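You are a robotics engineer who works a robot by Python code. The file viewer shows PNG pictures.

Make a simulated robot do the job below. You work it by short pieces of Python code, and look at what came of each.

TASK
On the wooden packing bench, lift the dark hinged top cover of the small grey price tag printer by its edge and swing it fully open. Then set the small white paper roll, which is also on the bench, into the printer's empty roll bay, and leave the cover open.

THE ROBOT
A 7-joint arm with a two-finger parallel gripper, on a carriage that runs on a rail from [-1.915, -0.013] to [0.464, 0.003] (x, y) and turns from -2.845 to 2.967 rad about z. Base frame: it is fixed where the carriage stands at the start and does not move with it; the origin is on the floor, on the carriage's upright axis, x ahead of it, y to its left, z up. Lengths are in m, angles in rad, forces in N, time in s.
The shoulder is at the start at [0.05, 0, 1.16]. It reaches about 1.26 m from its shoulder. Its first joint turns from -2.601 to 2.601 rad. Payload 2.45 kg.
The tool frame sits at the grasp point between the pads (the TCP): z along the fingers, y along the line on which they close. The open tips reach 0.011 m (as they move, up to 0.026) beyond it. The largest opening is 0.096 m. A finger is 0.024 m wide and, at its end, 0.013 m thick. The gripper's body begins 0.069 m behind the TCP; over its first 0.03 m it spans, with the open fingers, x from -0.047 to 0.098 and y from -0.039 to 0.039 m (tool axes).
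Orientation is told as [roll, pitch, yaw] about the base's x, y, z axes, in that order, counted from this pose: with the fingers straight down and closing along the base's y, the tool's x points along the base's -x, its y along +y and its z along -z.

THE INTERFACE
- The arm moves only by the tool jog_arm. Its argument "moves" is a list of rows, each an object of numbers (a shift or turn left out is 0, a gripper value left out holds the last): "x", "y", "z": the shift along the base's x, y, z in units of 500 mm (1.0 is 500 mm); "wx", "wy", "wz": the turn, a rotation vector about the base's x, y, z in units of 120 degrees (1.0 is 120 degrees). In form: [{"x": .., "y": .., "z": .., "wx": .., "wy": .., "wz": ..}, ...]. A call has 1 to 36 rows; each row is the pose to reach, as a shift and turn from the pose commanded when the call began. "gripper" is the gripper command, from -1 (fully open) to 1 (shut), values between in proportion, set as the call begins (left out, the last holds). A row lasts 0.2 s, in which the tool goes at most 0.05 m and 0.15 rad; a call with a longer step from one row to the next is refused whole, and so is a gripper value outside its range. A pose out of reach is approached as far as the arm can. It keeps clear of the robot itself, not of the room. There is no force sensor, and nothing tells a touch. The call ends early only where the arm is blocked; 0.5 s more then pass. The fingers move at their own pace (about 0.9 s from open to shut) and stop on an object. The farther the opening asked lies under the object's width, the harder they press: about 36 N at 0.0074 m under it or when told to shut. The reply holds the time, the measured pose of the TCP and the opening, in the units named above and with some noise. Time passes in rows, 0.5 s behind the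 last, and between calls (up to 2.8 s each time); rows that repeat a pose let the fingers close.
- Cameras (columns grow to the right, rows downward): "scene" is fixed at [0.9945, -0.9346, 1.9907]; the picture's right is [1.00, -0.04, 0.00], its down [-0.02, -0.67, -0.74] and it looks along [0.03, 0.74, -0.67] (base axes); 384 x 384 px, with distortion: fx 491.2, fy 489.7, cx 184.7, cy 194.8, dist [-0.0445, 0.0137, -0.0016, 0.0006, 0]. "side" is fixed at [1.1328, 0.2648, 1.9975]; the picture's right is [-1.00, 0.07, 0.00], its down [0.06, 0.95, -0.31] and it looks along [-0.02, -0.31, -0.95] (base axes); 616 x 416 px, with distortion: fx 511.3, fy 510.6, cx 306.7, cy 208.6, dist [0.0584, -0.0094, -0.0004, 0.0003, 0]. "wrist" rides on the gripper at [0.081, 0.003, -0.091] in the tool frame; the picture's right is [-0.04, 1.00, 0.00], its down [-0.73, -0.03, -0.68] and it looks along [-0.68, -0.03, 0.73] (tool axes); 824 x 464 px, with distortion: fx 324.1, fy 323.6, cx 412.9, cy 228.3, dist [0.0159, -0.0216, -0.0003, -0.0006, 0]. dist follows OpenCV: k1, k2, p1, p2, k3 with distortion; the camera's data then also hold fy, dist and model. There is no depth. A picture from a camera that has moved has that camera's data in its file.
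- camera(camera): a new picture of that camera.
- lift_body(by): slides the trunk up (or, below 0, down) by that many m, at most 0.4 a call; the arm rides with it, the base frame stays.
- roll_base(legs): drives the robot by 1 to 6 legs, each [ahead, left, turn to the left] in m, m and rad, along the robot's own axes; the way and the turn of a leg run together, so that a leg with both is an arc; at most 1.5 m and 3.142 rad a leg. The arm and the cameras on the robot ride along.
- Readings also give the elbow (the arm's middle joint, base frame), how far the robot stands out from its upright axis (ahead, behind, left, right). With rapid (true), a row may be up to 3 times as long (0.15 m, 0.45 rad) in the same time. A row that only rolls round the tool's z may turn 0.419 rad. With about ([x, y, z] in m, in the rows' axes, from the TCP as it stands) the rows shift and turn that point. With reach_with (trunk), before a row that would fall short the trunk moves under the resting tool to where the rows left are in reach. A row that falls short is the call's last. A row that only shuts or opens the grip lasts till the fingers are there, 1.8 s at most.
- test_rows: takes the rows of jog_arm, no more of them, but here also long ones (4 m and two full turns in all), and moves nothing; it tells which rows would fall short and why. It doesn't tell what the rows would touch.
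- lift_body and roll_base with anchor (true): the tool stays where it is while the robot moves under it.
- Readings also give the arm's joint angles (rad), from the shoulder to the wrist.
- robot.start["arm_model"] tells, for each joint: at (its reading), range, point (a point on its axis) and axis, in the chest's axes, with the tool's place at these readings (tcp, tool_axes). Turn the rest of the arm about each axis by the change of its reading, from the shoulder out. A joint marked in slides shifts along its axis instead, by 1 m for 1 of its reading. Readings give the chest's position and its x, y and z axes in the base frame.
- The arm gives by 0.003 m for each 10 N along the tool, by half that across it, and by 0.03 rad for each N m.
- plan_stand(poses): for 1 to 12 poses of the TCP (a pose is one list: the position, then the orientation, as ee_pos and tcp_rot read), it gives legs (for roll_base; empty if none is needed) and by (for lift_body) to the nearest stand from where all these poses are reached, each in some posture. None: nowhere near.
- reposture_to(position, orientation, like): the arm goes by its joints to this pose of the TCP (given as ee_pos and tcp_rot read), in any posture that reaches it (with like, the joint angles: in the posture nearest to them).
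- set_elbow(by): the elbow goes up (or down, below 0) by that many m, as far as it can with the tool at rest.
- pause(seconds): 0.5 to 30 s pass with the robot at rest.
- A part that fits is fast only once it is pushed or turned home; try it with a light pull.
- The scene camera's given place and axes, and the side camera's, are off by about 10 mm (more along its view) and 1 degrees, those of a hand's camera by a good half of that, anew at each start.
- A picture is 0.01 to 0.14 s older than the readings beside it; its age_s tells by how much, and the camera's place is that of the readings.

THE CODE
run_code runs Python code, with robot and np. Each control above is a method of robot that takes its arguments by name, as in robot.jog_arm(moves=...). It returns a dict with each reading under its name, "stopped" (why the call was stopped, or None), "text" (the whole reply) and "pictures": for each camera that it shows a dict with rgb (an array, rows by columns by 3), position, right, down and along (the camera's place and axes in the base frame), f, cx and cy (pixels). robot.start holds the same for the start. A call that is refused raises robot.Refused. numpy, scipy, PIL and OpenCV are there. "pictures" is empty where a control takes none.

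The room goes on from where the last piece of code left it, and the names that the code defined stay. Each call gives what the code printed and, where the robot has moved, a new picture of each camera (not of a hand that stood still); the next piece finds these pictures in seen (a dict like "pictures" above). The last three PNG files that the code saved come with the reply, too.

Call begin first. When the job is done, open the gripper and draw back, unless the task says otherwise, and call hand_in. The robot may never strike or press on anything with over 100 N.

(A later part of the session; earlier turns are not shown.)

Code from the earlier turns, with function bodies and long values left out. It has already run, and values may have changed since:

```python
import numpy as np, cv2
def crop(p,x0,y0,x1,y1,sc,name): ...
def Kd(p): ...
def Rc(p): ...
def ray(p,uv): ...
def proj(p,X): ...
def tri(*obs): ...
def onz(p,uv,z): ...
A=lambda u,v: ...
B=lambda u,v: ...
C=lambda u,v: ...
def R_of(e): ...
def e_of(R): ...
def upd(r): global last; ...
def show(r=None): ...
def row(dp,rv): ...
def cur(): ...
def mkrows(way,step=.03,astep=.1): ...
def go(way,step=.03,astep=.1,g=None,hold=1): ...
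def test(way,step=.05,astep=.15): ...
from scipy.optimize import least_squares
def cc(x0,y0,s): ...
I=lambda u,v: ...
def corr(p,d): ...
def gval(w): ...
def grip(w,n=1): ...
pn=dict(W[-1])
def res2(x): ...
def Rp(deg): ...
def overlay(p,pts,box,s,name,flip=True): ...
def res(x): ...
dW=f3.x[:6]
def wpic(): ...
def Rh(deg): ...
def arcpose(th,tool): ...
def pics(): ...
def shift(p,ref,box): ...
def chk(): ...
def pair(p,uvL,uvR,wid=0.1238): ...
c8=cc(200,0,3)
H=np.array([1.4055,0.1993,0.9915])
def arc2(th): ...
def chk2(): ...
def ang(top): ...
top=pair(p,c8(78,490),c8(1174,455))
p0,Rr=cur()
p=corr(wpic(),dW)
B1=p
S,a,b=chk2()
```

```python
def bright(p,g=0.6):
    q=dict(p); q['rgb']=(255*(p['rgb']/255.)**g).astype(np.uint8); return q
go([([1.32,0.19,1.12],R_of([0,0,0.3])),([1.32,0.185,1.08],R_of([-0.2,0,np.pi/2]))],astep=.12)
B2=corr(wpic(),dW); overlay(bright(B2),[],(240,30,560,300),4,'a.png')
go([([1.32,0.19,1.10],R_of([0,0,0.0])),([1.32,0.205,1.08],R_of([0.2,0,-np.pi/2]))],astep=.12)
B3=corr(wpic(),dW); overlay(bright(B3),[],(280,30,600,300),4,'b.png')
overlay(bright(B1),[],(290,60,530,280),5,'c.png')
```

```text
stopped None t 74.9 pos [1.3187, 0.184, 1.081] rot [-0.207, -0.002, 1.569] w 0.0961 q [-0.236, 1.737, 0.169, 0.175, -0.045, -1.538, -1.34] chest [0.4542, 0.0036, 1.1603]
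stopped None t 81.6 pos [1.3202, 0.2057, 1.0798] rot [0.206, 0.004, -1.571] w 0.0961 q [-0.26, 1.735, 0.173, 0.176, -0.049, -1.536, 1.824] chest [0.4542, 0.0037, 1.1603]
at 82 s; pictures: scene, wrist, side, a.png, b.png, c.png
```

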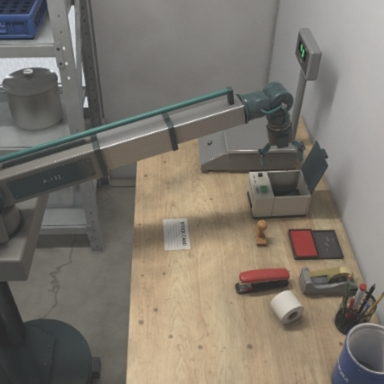

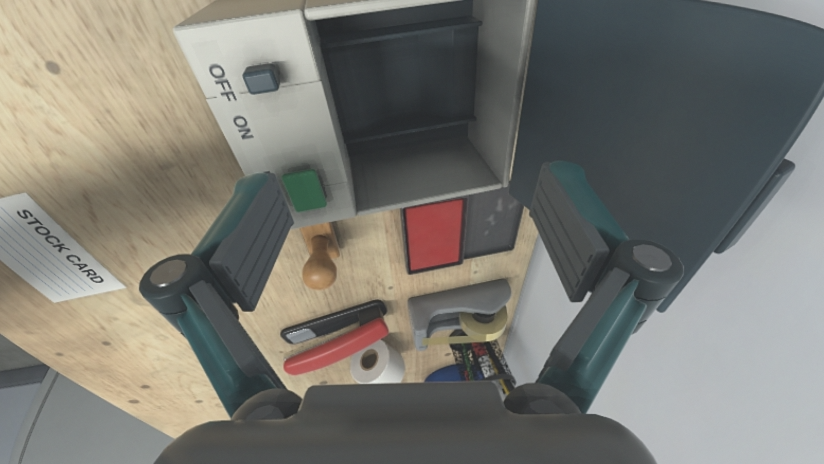

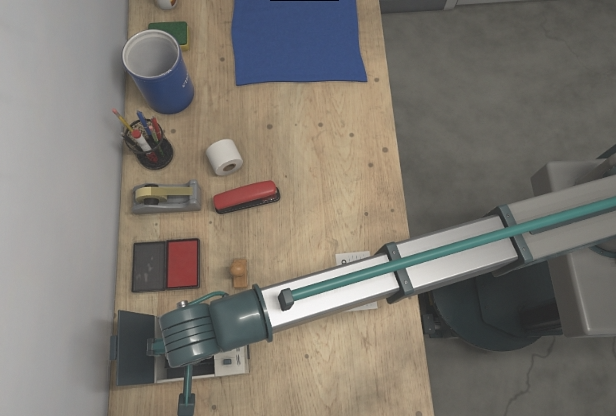

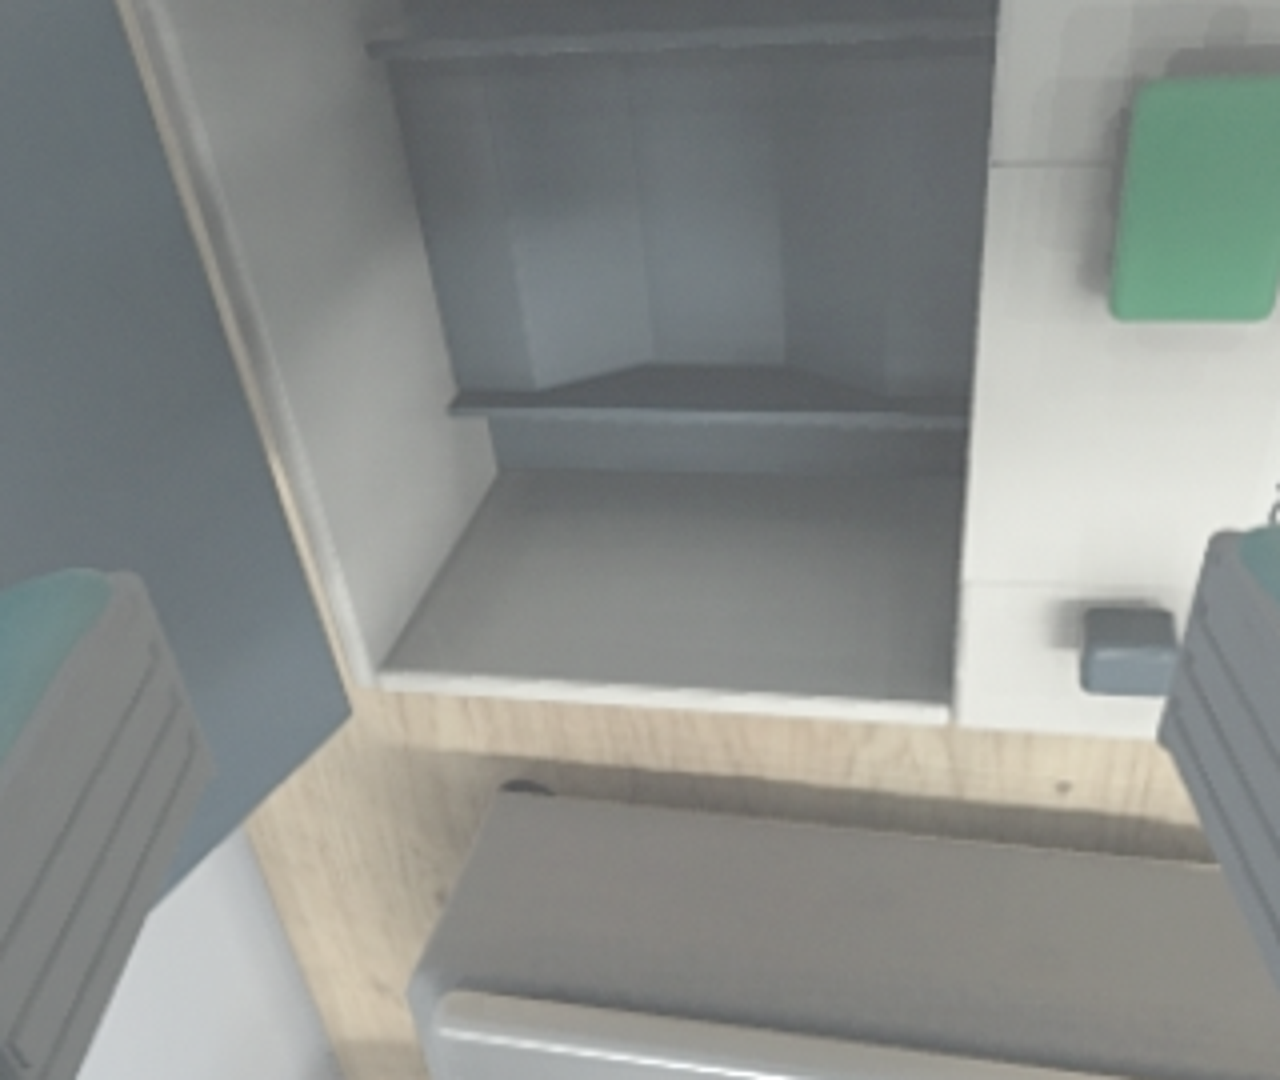

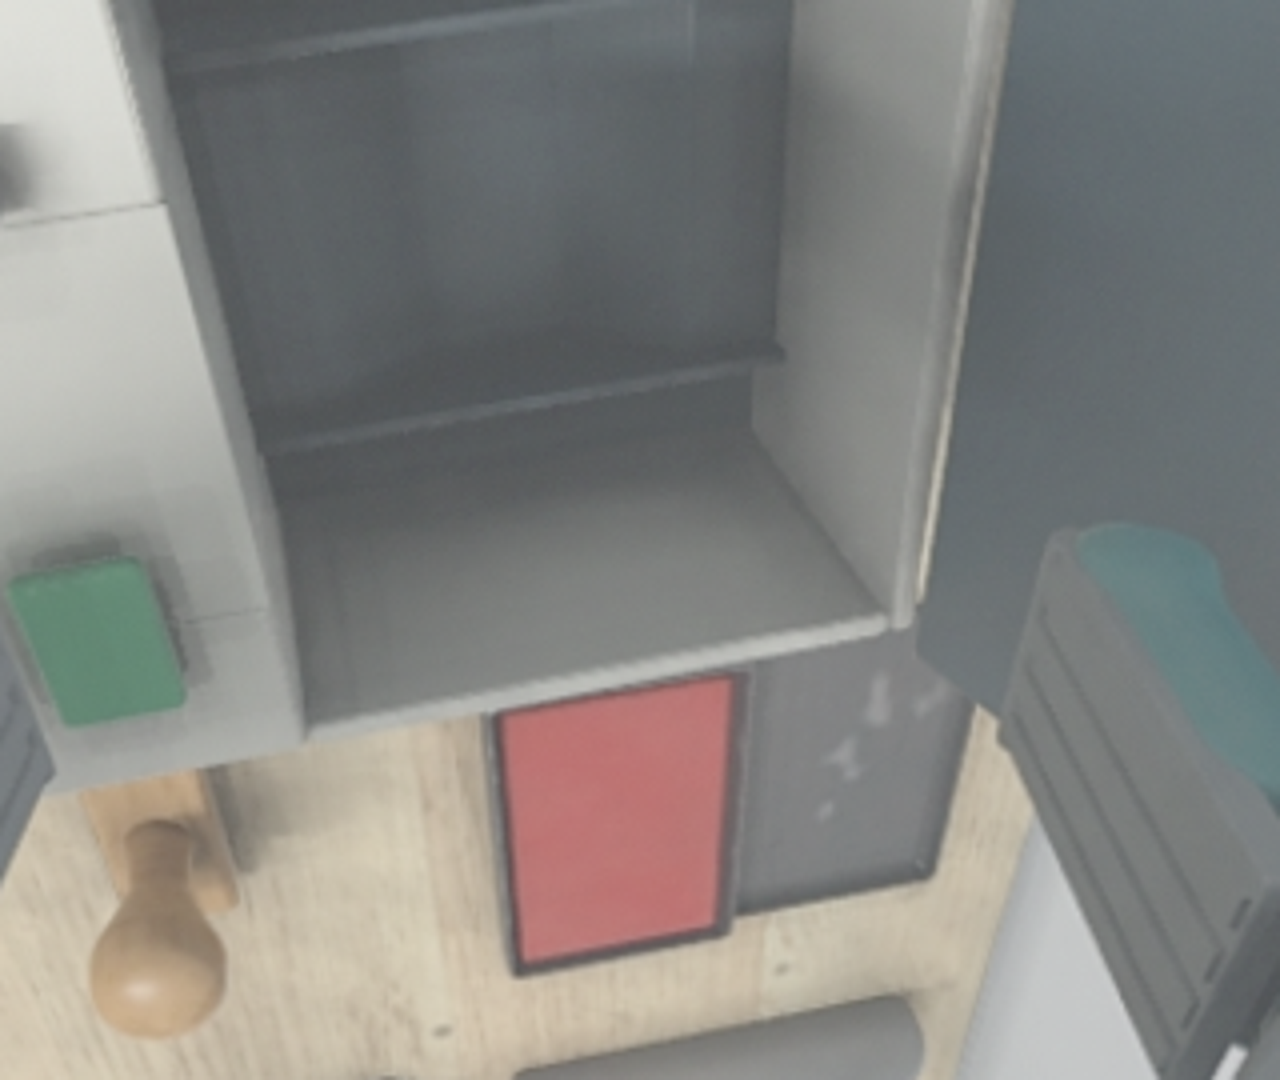

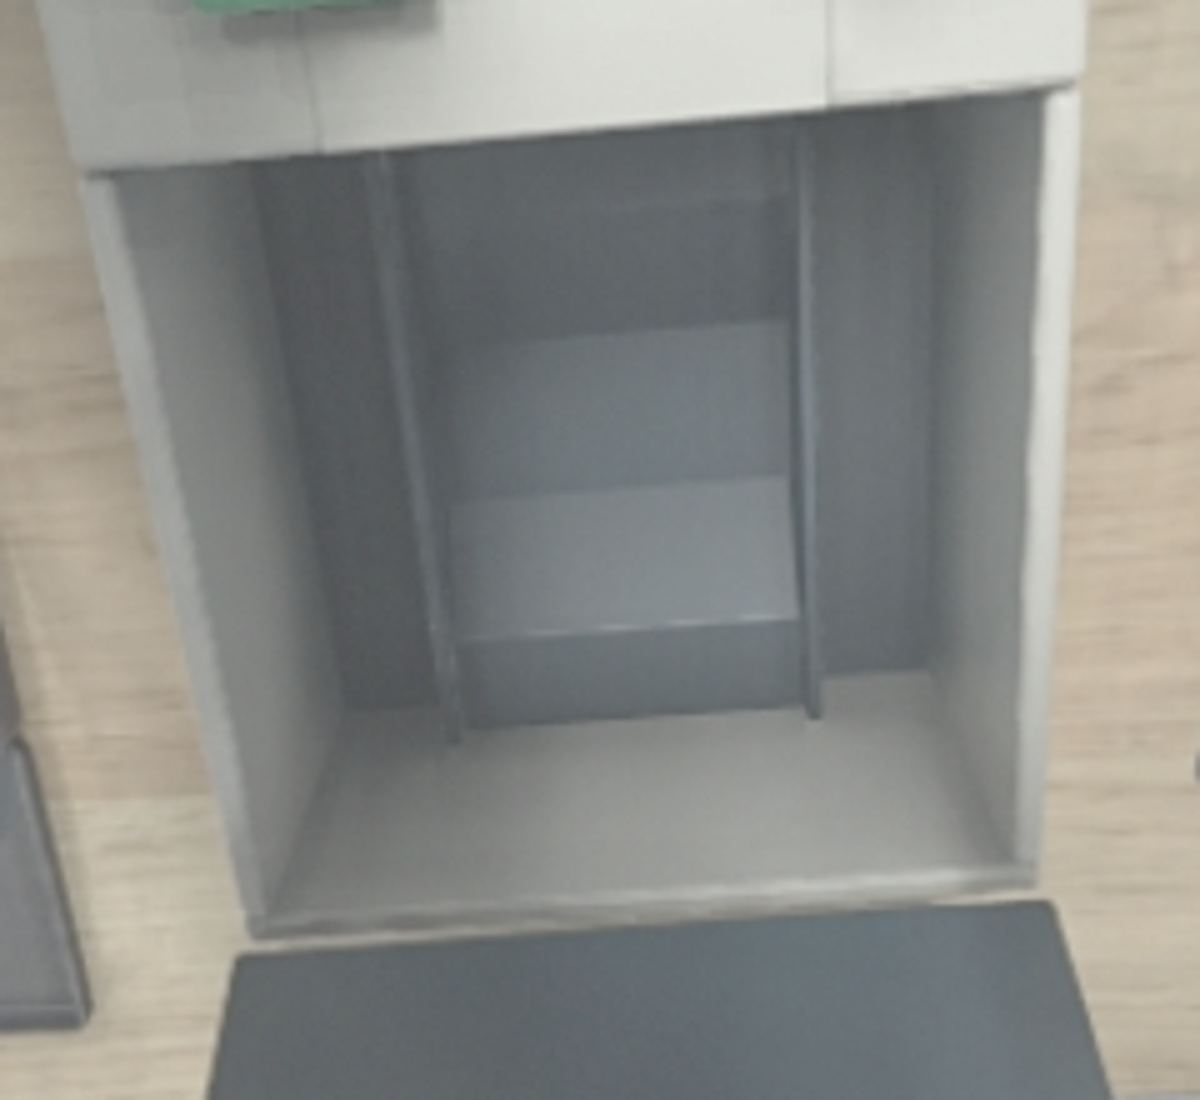

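```python
k1,k2,k3=cc(290,60,5),cc(240,30,4),cc(280,30,4)
BY={}
for n,o in {
'rim F-':[(B1,k1(115,177)),(B3,k3(304,722))],
'rim F+':[(B1,k1(1044,93)),(B2,k2(950,702)),(B3,(305,12))],
'rim R-':[(B1,k1(270,915)),(B3,k3(885,613))],
'rim R+':[(B1,k1(1014,866)),(B2,k2(382,668))],
'guide R-':[(B1,k1(455,743)),(B2,k2(368,50)),(B3,k3(783,357))],
'guide R+':[(B1,k1(815,718)),(B2,k2(449,411)),(B3,(481,21))],
'floor R-':[(B1,k1(342,710)),(B3,k3(752,425))],
'floor R+':[(B1,k1(929,671)),(B2,k2(498,469))],
'V bot F+':[(B1,k1(786,319)),(B2,k2(786,366))],
'V bot R+':[(B1,k1(784,477)),(B2,k2(654,362))],
'V top R+':[(B1,k1(797,617)),(B2,k2(537,389))],
'V top F+':[(B1,k1(790,195)),(B2,k2(886,396))],
'shelf R+':[(B1,k1(799,708)),(B2,k2(459,391))],
}.items():
    X,e=tri(*o); BY[n]=X; print(n,X,e)
go([([1.30,0.15,1.16],R_of([0,0,-0.6])),([1.25,-0.05,1.14],R_of([0,0,0.2]))],astep=.12,step=.04)
go([([1.255,-0.225,1.04],R_of([0,0,0.42]))],step=.03)
Q1=corr(wpic(),dW); overlay(Q1,[],(300,60,540,280),5,'a.png')
```

```text
rim F- [1.2984 0.1372 0.987 ] [0.0002, 0.0002]
rim F+ [1.2942 0.2546 0.984 ] [0.0014, 0.001, 0.0009]
rim R- [1.4065 0.141  0.9874] [0.0, 0.0]
rim R+ [1.4023 0.257  0.9873] [0.0004, 0.0004]
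guide R- [1.4058 0.1653 0.9292] [0.0008, 0.001, 0.0002]
guide R+ [1.404  0.2335 0.9276] [0.0008, 0.001, 0.0005]
floor R- [1.4068 0.1408 0.9095] [0.0008, 0.0008]
floor R+ [1.403  0.2573 0.9097] [0.0005, 0.0005]
V bot F+ [1.3348 0.2286 0.9101] [0.0007, 0.0007]
V bot R+ [1.3628 0.2283 0.9116] [0.0008, 0.0008]
V top R+ [1.3854 0.2297 0.9238] [0.0007, 0.0007]
V top F+ [1.3128 0.2279 0.9231] [0.0007, 0.0007]
shelf R+ [1.4023 0.2301 0.9261] [0.0003, 0.0003]
stopped None t 86.2 pos [1.2518, -0.0505, 1.1411] rot [-0.003, -0.002, 0.202] w 0.0961 q [0.068, 1.829, 0.155, 0.159, -0.002, -1.826, -0.274] chest [0.4542, 0.0036, 1.1603]
stopped None t 88.2 pos [1.2549, -0.2252, 1.0384] rot [0.0, 0.0, 0.417] w 0.0961 q [0.291, 1.691, 0.164, 0.168, 0.002, -1.693, -0.712] chest [0.4542, 0.0036, 1.1603]
at 89 s; pictures: scene, wrist, side, a.png
```

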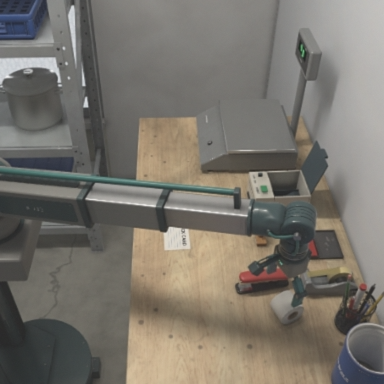

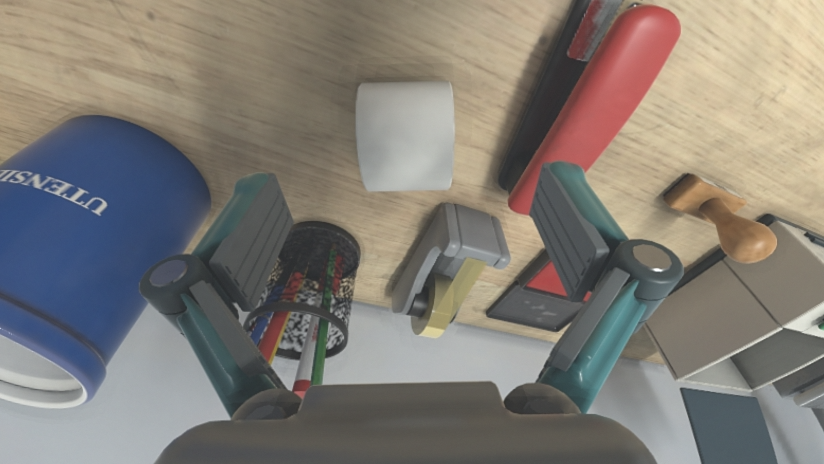

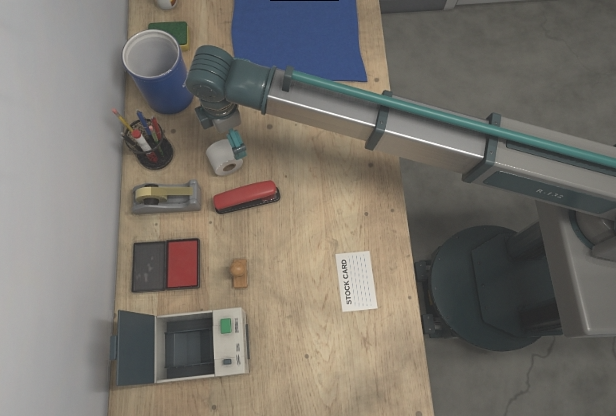

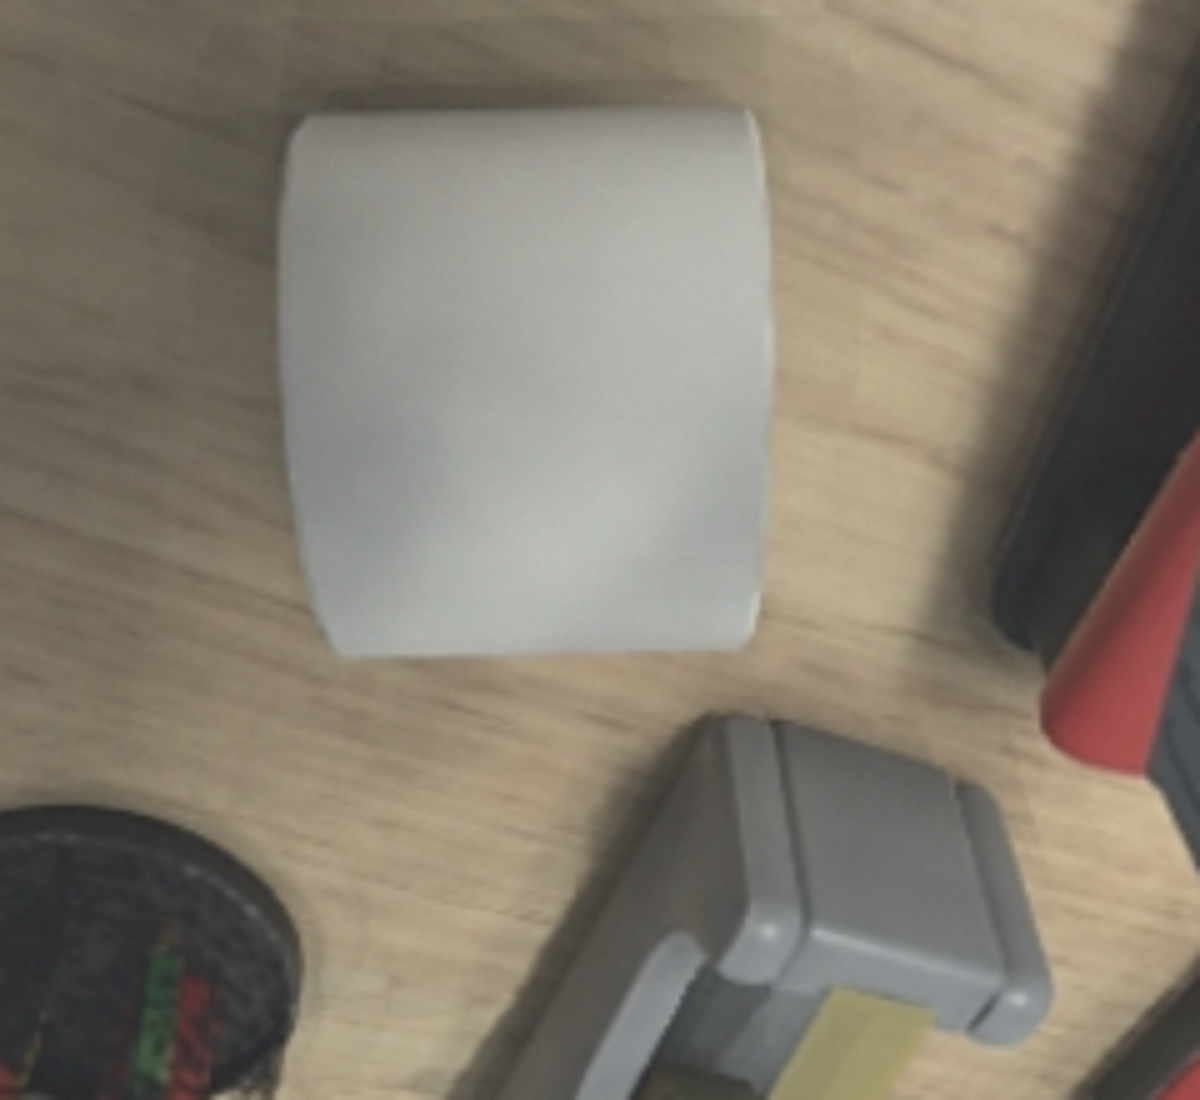

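```python
go([([1.27,-0.23,1.05],R_of([0,0,1.3]))],astep=.12)
Q2=corr(wpic(),dW); overlay(Q2,[],(300,40,540,260),5,'a.png')
go([([1.26,-0.20,1.05],R_of([0,0,-0.5]))],astep=.12)
Q3=corr(wpic(),dW); overlay(Q3,[],(300,40,540,260),5,'b.png')
```

```text
stopped None t 90.9 pos [1.2691, -0.229, 1.0515] rot [0.004, -0.001, 1.299] w 0.0961 q [0.29, 1.703, 0.171, 0.175, 0.0, -1.707, -1.593] chest [0.4542, 0.0037, 1.1603]
stopped None t 94.9 pos [1.2604, -0.2016, 1.05] rot [-0.001, 0.002, -0.5] w 0.0961 q [0.26, 1.705, 0.164, 0.166, 0.0, -1.707, 0.236] chest [0.4542, 0.0036, 1.1603]
at 95 s; pictures: scene, wrist, side, a.png, b.png
```

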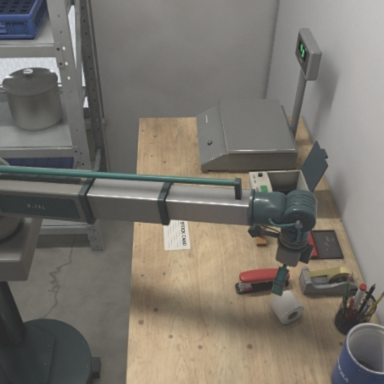

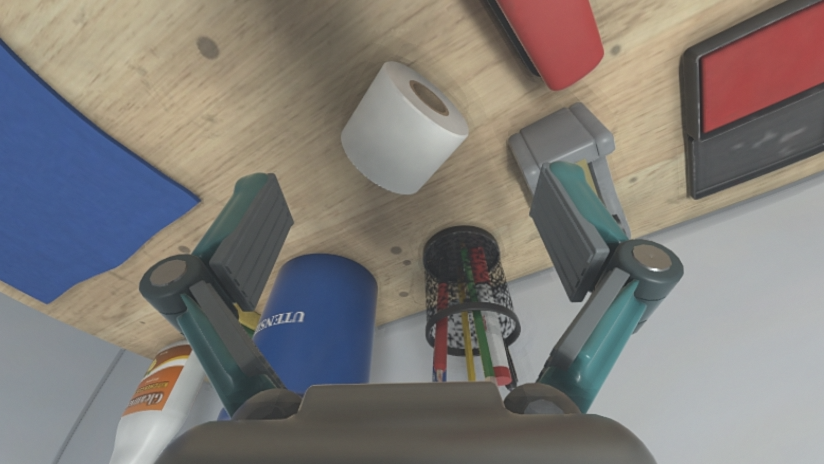

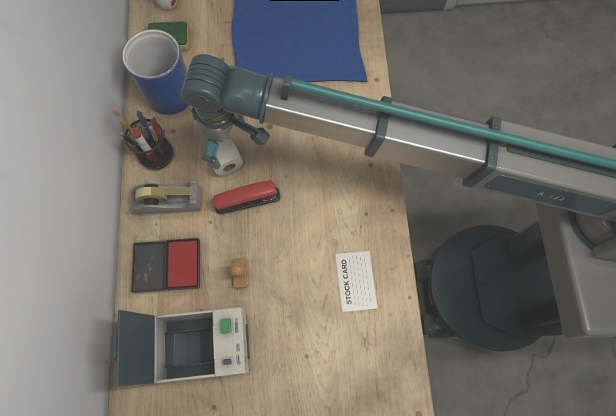

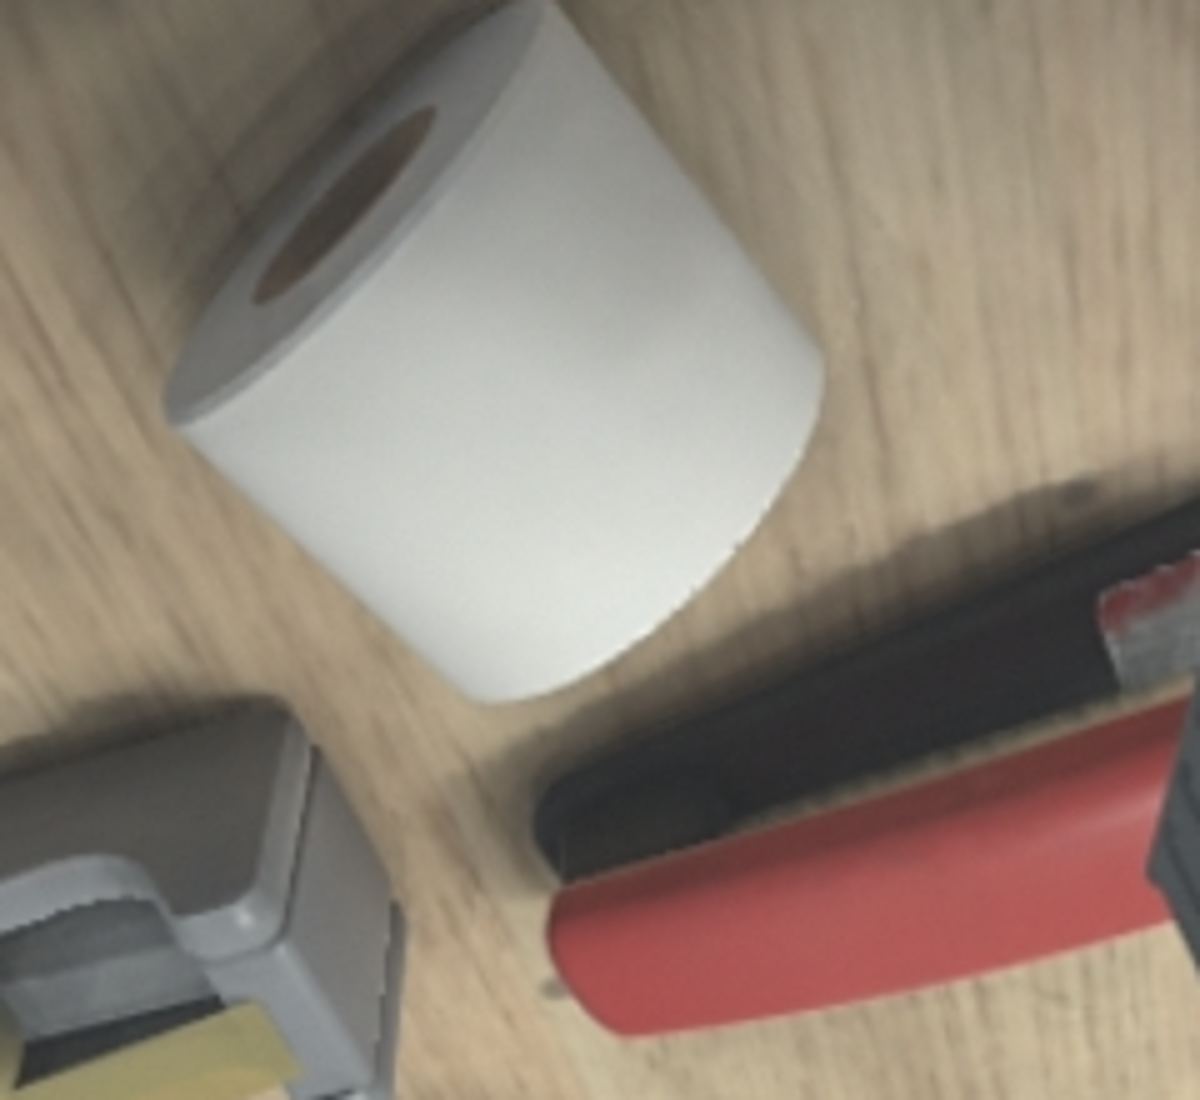

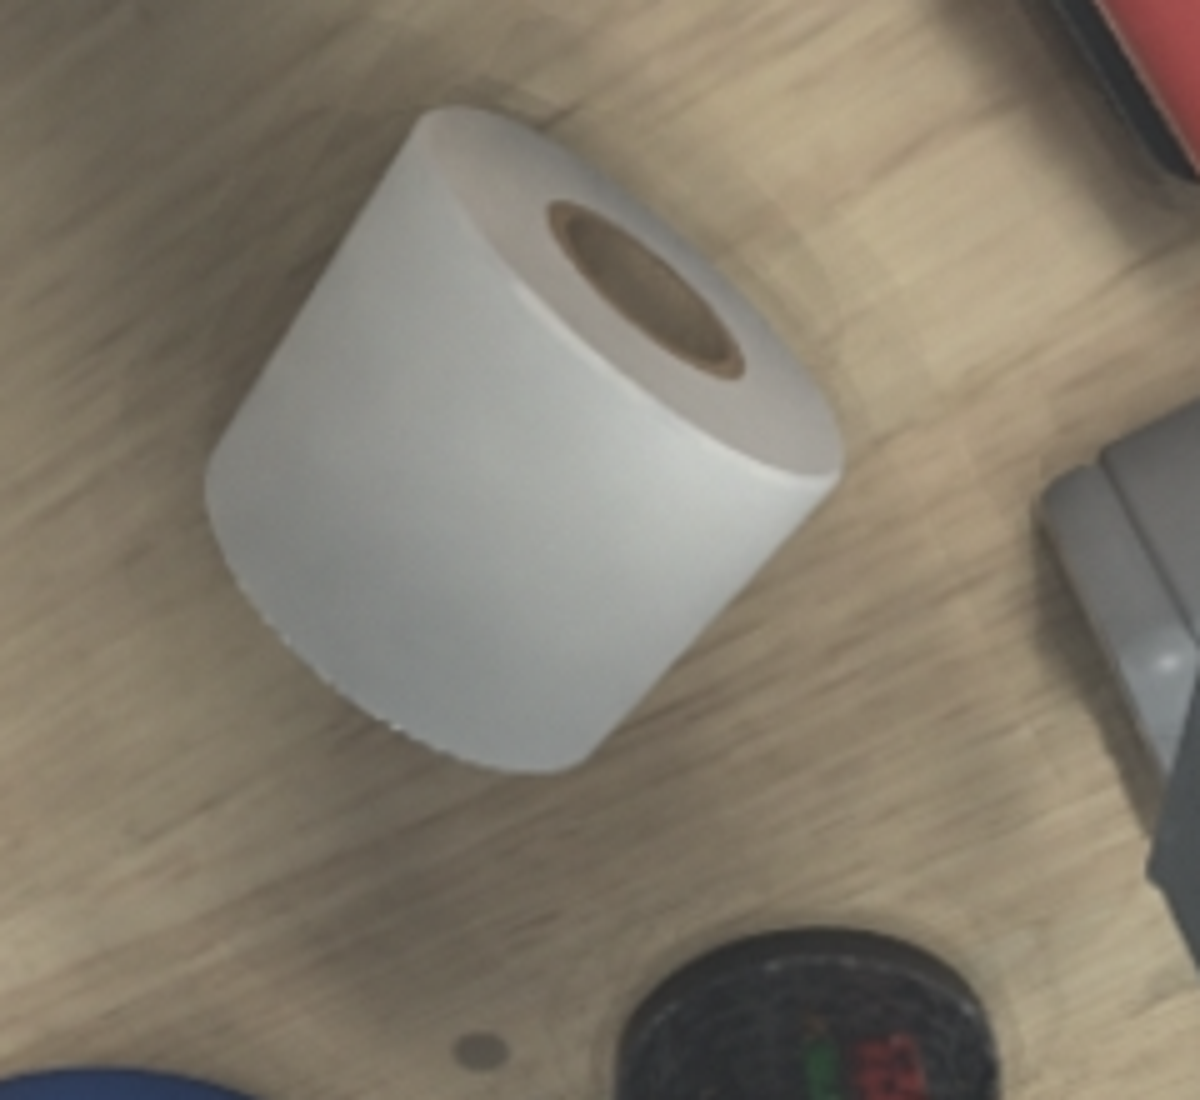

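```python
ka,kb=cc(300,60,5),cc(300,40,5)
sil=[(Q1,[ka(*u) for u in [(320,113),(520,109),(730,106),(765,190),(774,350),(768,540),(730,651),(540,654),(350,657),(305,570),(280,370),(283,200)]]),
(Q2,[kb(*u) for u in [(600,66),(700,195),(800,325),(818,420),(740,548),(620,652),(500,703),(400,625),(250,492),(167,395),(215,285),(330,150)]]),
(Q3,[kb(*u) for u in [(400,150),(310,295),(220,440),(220,550),(330,683),(450,755),(550,772),(650,690),(800,520),(843,440),(770,325),(600,175),(470,107)]])]
def cylpts(x):
    c=x[:3]; ax=np.array([-np.sin(x[3]),np.cos(x[3]),0]); e=np.array([np.cos(x[3]),np.sin(x[3]),0])
    t=np.linspace(0,2*np.pi,120,endpoint=False); ring=x[4]*(np.outer(np.cos(t),e)+np.outer(np.sin(t),[0,0,1]))
    return np.r_[c+ring+ax*x[5]/2,c+ring-ax*x[5]/2]
from scipy.spatial import ConvexHull
def rs(x):
    out=[]
    for p,uvs in sil:
        eq=ConvexHull(proj(p,cylpts(x))).equations
        out+=list((np.array(uvs)@eq[:,:2].T+eq[:,2]).max(1))
    return np.array(out)
fr=least_squares(rs,[1.285,-0.215,0.928,0.42,0.03,0.057],x_scale=[.001]*3+[.01,.001,.001],diff_step=1e-5)
print(fr.x,np.round(fr.fun,1)); roll=fr.x
axr=np.array([-np.sin(roll[3]),np.cos(roll[3]),0]); er=np.array([np.cos(roll[3]),np.sin(roll[3]),0])
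for n,X in [('stapler base rear',onz(Q1,ka(992,600),0.902)),('stapler base mid',onz(Q1,ka(1080,200),0.902)),('stapler red rear',tri((Q1,ka(1045,725)),(Q2,kb(555,900)))[0]),('tape corner',tri((Q1,ka(768,935)),(Q2,kb(243,918)))[0])]:
    d=X-roll[:3]; print(n,X,'along axis',d@axr,'across',d@er)
# knuckle extent in the tool frame
q=corr(pn,dW)
for w,uvs in [(0.0562,[(236,243),(581,232),(261,235),(554,224)]),(0.0962,[(140,283),(683,268),(169,271),(652,258)])]:
    for uv in uvs:
        o,v=ray(q,uv); print(w,uv,o+v*(0.014-o[0])/v[0])
```

```text
[ 1.2802 -0.217   0.9308  0.3991  0.0341  0.055 ] [ 0.4  0.2 -0.2 -0.8 -0.2 -0.   0.9  0.6  0.3  0.2  0.7  0.  -2.5 -2.3
 -2.2 -0.5  0.5  0.4  1.4  0.4  1.3 -0.9  1.   0.5  2.3  2.2  2.1  0.3
 -0.5 -1.  -1.5 -0.8 -1.5 -0.7 -0.  -0.1  0.7]
stapler base rear [ 1.3017 -0.1269  0.902 ] along axis 0.0745849934068525 across 0.0547841727593538
stapler base mid [ 1.2393 -0.1514  0.902 ] along axis 0.07634959138393371 across -0.01223335419534672
stapler red rear [ 1.3029 -0.1241  0.9318] along axis 0.07675685658255844 across 0.05692321022692733
tape corner [ 1.3453 -0.1525  0.9501] along axis 0.03414199911616697 across 0.08499128391442523
0.0562 (236, 243) [ 0.014  -0.0462 -0.0276]
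0.0562 (581, 232) [ 0.014   0.0467 -0.0277]
0.0562 (261, 235) [ 0.014  -0.0403 -0.0248]
0.0562 (554, 224) [ 0.014   0.0408 -0.0243]
0.0962 (140, 283) [ 0.014  -0.065  -0.0405]
0.0962 (683, 268) [ 0.014   0.0656 -0.0409]
0.0962 (169, 271) [ 0.014  -0.0597 -0.0369]
0.0962 (652, 258) [ 0.014   0.0601 -0.0375]
at 95 s; pictures: none, as the robot has not moved
```

```python
Rr_=R_of([0,0,0.41])
go([([1.2802,-0.217,1.04],Rr_)],astep=.12,g=gval(0.080))
go([([1.2802,-0.217,0.985],Rr_)],step=.012)
Q4=corr(wpic(),dW); show(); overlay(Q4,cylpts(roll)[::6],(250,20,570,300),4,'a.png')
```

```text
stopped None t 97.5 pos [1.2818, -0.2159, 1.0393] rot [0.0, -0.008, 0.409] w 0.0799 q [0.271, 1.689, 0.173, 0.176, 0.002, -1.684, -0.684] chest [0.4543, 0.0037, 1.1603]
stopped None t 98.9 pos [1.2782, -0.2169, 0.9851] rot [0.002, 0.001, 0.409] w 0.0799 q [0.272, 1.623, 0.171, 0.175, 0.0, -1.625, -0.686] chest [0.4542, 0.0037, 1.1603]
stopped None t 99.4 pos [1.2782, -0.2169, 0.9851] rot [0.002, 0.001, 0.409] w 0.0799 q [0.272, 1.623, 0.171, 0.175, 0.0, -1.625, -0.686] chest [0.4542, 0.0037, 1.1603]
at 99 s; pictures: scene, wrist, side, a.png
```

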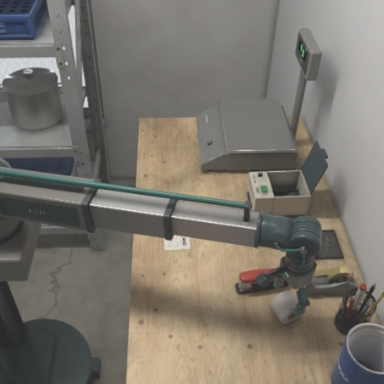

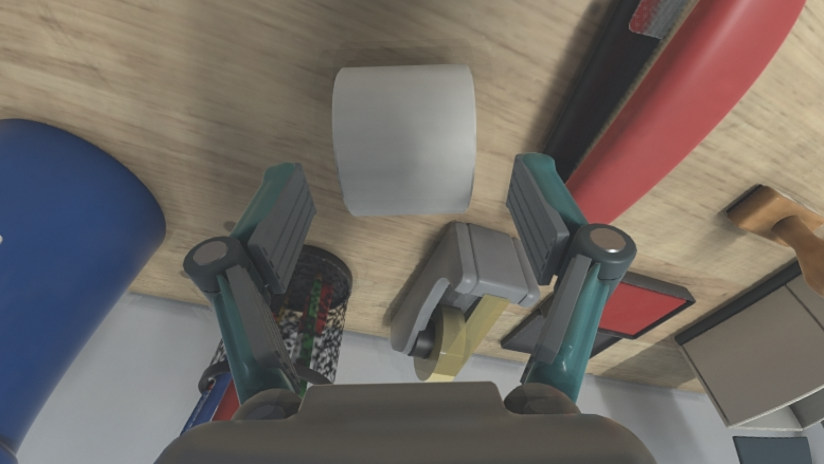

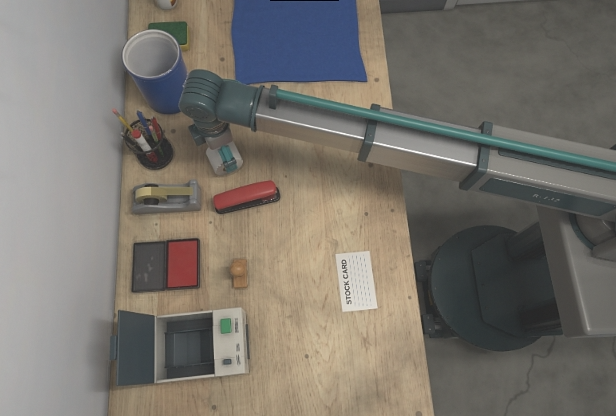

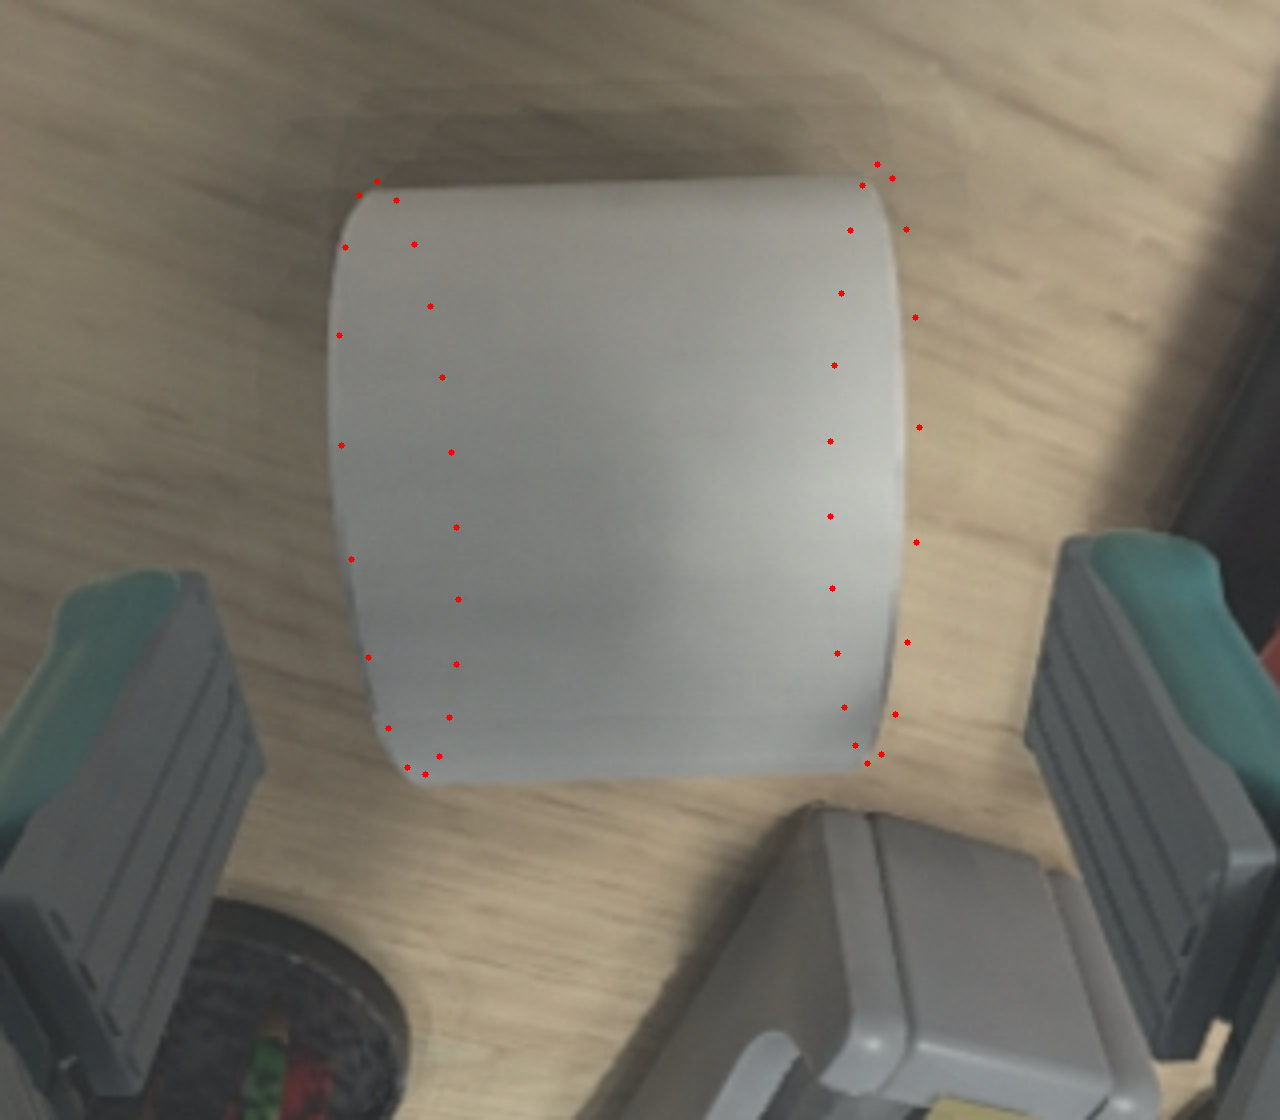

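```python
cR=roll[:3]-0.0012*axr+0.001*er
go([([cR[0],cR[1],0.965],Rr_),([cR[0],cR[1],0.947],Rr_)],step=.008)
grip(0.064,2); grip(0.050,3)
Q5=corr(wpic(),dW); show(); pGr,RGr=cur(); overlay(Q5,[],(230,20,590,340),3.5,'a.png')
```

```text
stopped None t 101.1 pos [1.2819, -0.2186, 0.9467] rot [-0.008, 0.006, 0.41] w 0.0799 q [0.271, 1.576, 0.173, 0.175, -0.009, -1.576, -0.684] chest [0.4543, 0.0036, 1.1603]
stopped None t 102.0 pos [1.2818, -0.2185, 0.9467] rot [-0.008, 0.006, 0.41] w 0.064 q [0.271, 1.576, 0.173, 0.175, -0.009, -1.576, -0.684] chest [0.4542, 0.0037, 1.1603]
stopped None t 103.2 pos [1.2818, -0.2185, 0.9468] rot [-0.004, 0.003, 0.41] w 0.0551 q [0.271, 1.576, 0.173, 0.175, -0.007, -1.578, -0.684] chest [0.4542, 0.0036, 1.1603]
stopped None t 103.7 pos [1.2818, -0.2185, 0.9468] rot [-0.004, 0.003, 0.41] w 0.0551 q [0.271, 1.576, 0.173, 0.175, -0.007, -1.578, -0.684] chest [0.4542, 0.0036, 1.1603]
at 104 s; pictures: scene, wrist, side, a.png
```

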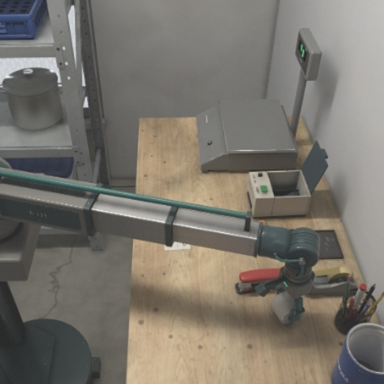

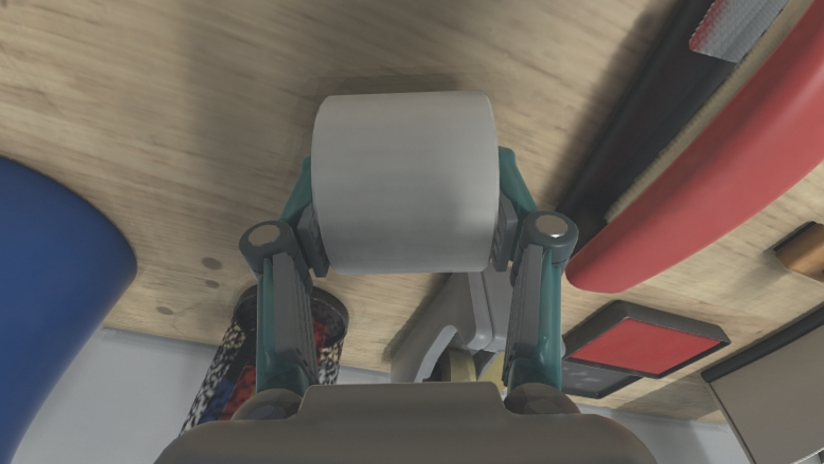

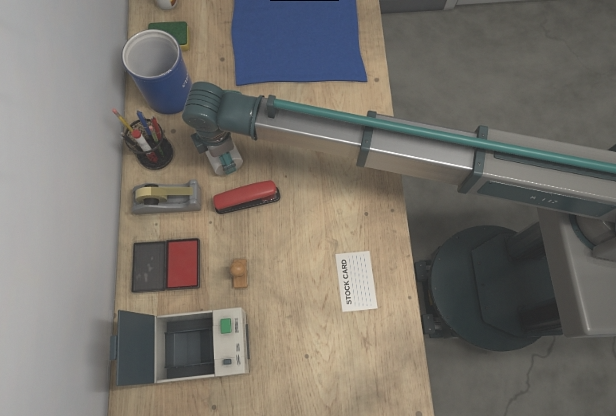

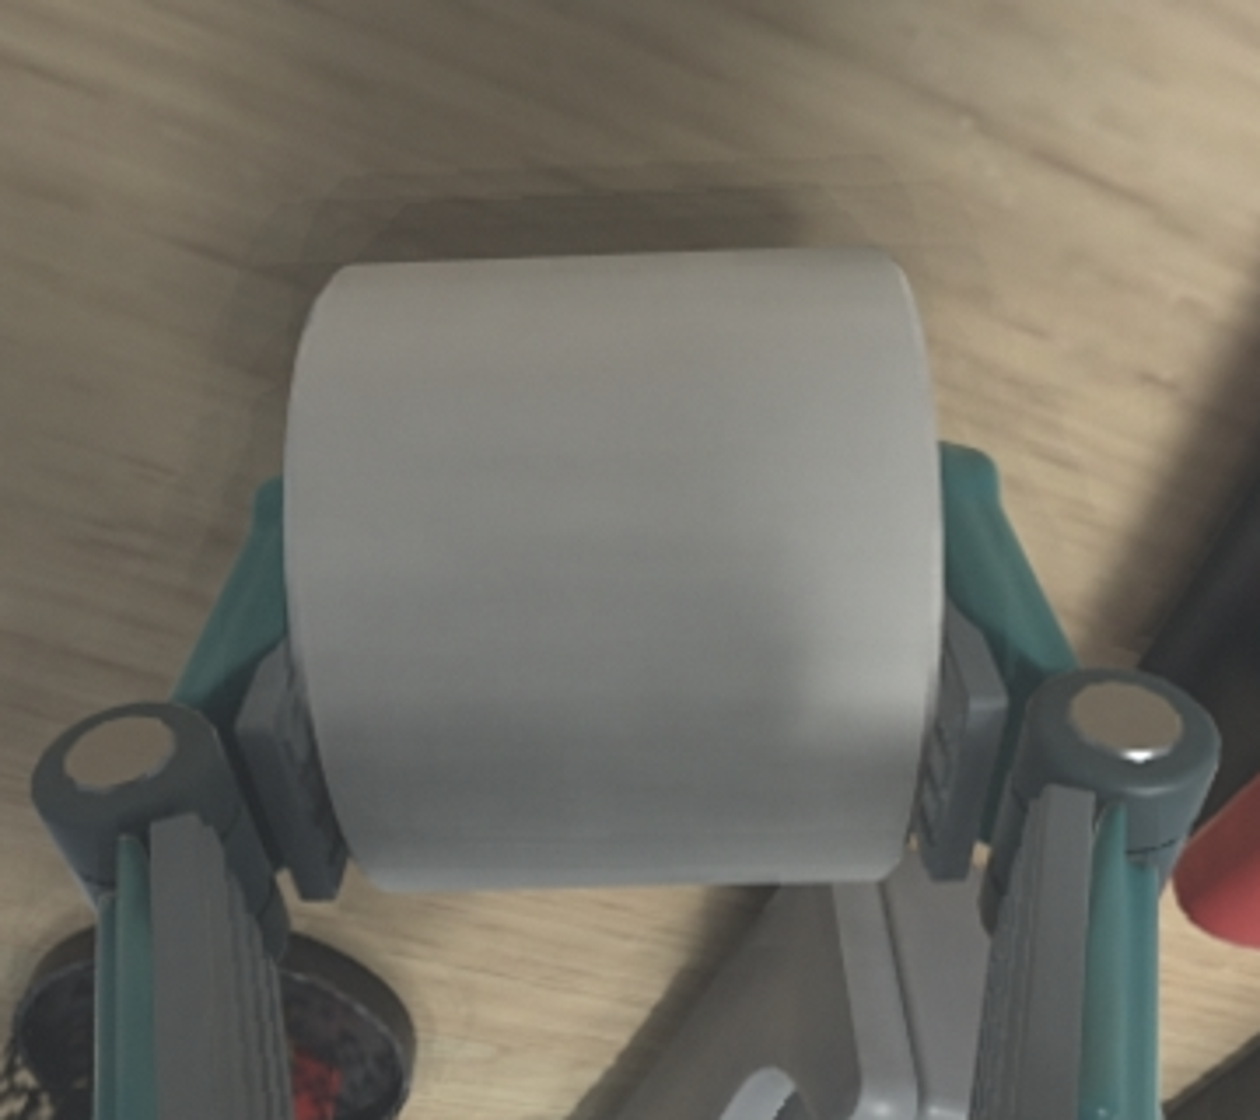

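```python
go([(pGr+[0,0,0.03],RGr),([1.275,-0.2185,1.09],RGr)],step=.015)
yawB=0.036; RBay=R_of([0,0,yawB])
go([([1.30,0.0,1.09],RBay),([1.32,0.196,1.09],RBay),([1.345,0.197,1.07],RBay)],step=.025)
Q6=corr(wpic(),dW); show()
overlay(bright(Q6,.75),list(BY.values()),(230,0,590,320),3.5,'a.png')
```

```text
stopped None t 106.5 pos [1.2762, -0.2185, 1.0914] rot [-0.004, 0.003, 0.41] w 0.0551 q [0.274, 1.752, 0.176, 0.178, -0.007, -1.752, -0.689] chest [0.4543, 0.0036, 1.1603]
stopped None t 110.7 pos [1.3443, 0.1977, 1.0672] rot [-0.001, 0.005, 0.04] w 0.0551 q [-0.232, 1.714, 0.204, 0.208, 0.0, -1.719, 0.188] chest [0.4544, 0.0036, 1.1603]
stopped None t 111.2 pos [1.3443, 0.1975, 1.0672] rot [-0.001, 0.005, 0.04] w 0.0551 q [-0.232, 1.714, 0.204, 0.208, 0.0, -1.719, 0.188] chest [0.4543, 0.0037, 1.1603]
at 111 s; pictures: scene, wrist, side, a.png
```

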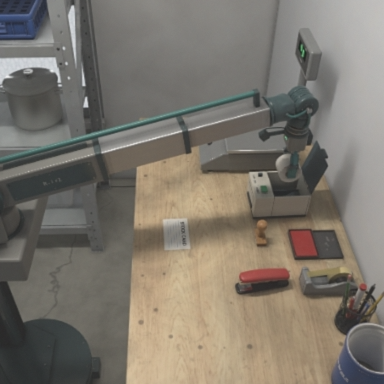

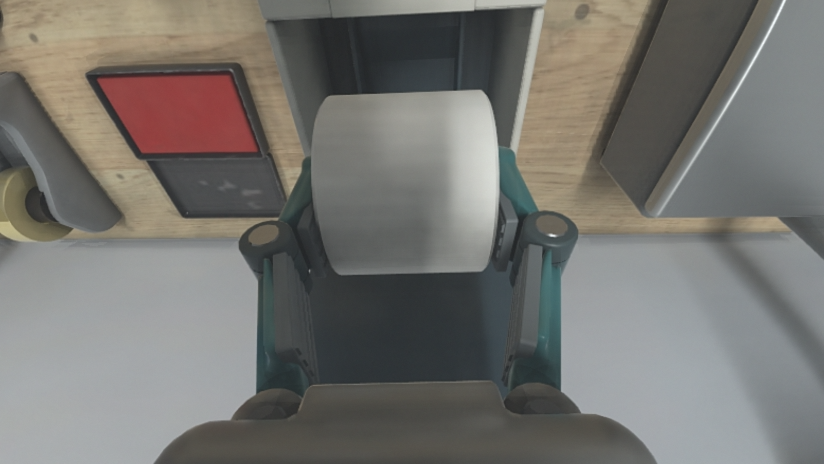

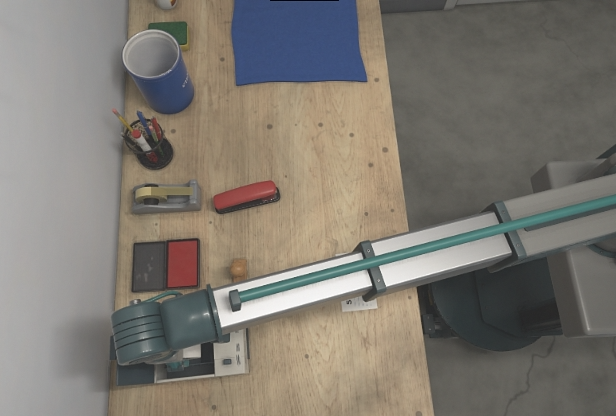

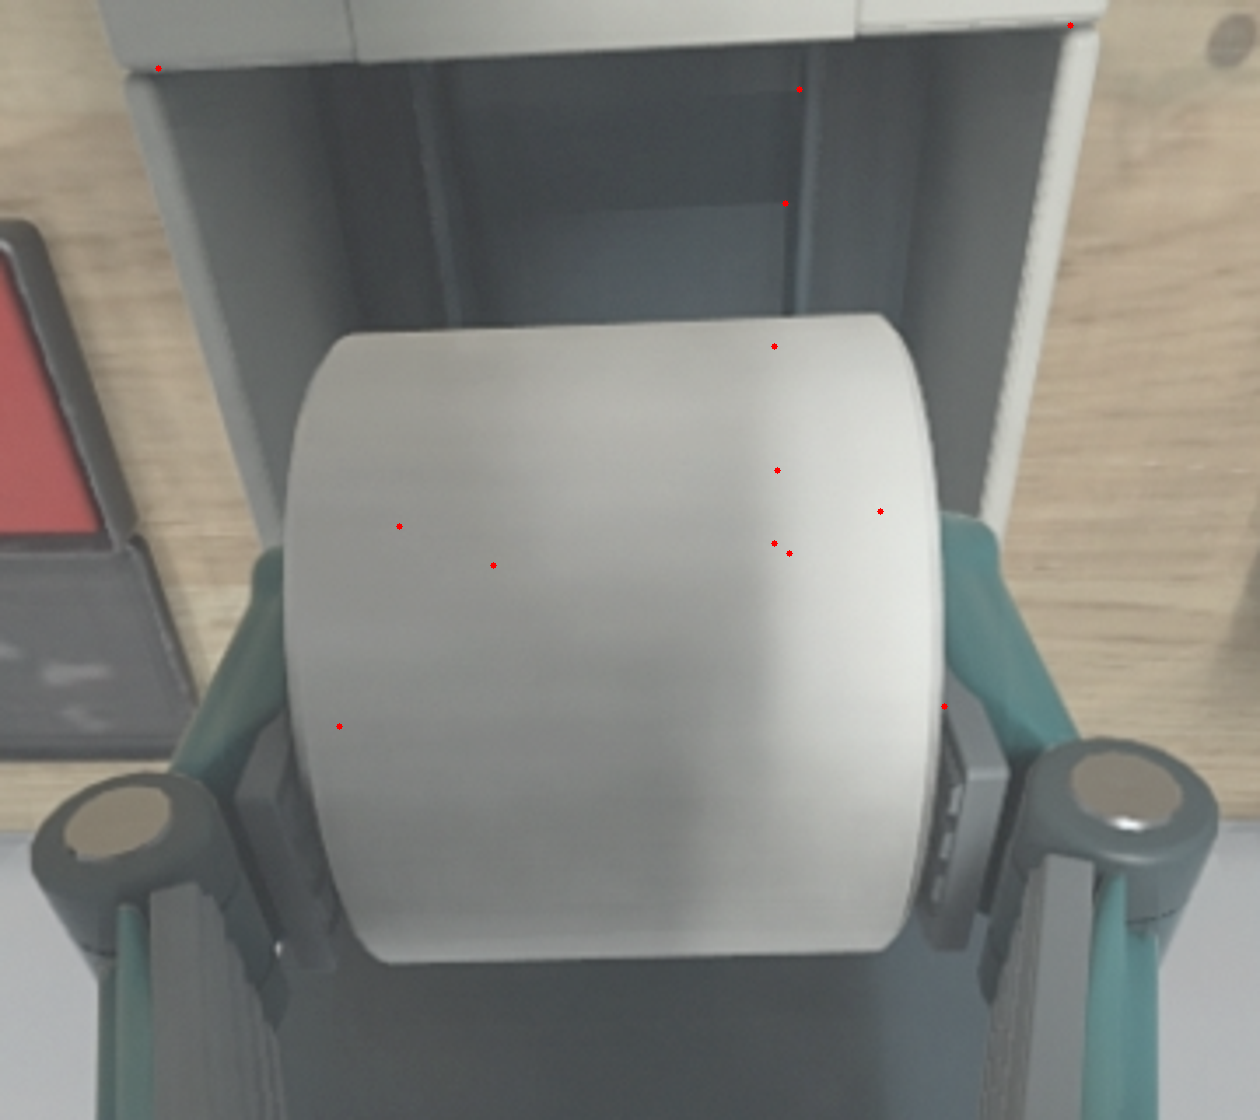

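```python
go([([1.350,0.1972,1.05],RBay),([1.350,0.1972,0.99],RBay)],step=.008)
Q7=corr(wpic(),dW); show()
overlay(bright(Q7,.75),list(BY.values()),(130,0,690,340),2.4,'a.png')
S,a,b=chk2(); crop(S['scene'],220,120,340,230,8,'b.png')
```

```text
stopped None t 114.1 pos [1.3487, 0.1974, 0.9917] rot [-0.002, -0.002, 0.04] w 0.0551 q [-0.23, 1.627, 0.202, 0.204, -0.002, -1.623, 0.187] chest [0.4543, 0.0037, 1.1603]
stopped None t 114.6 pos [1.3489, 0.1973, 0.9913] rot [-0.002, -0.002, 0.04] w 0.0551 q [-0.23, 1.625, 0.202, 0.204, -0.002, -1.623, 0.187] chest [0.4543, 0.0037, 1.1603]
  side [-0.66 -2.42  0.96] scene [0.57 0.59 0.93] out 1.3979
at 115 s; pictures: scene, wrist, side, a.png, b.png
```

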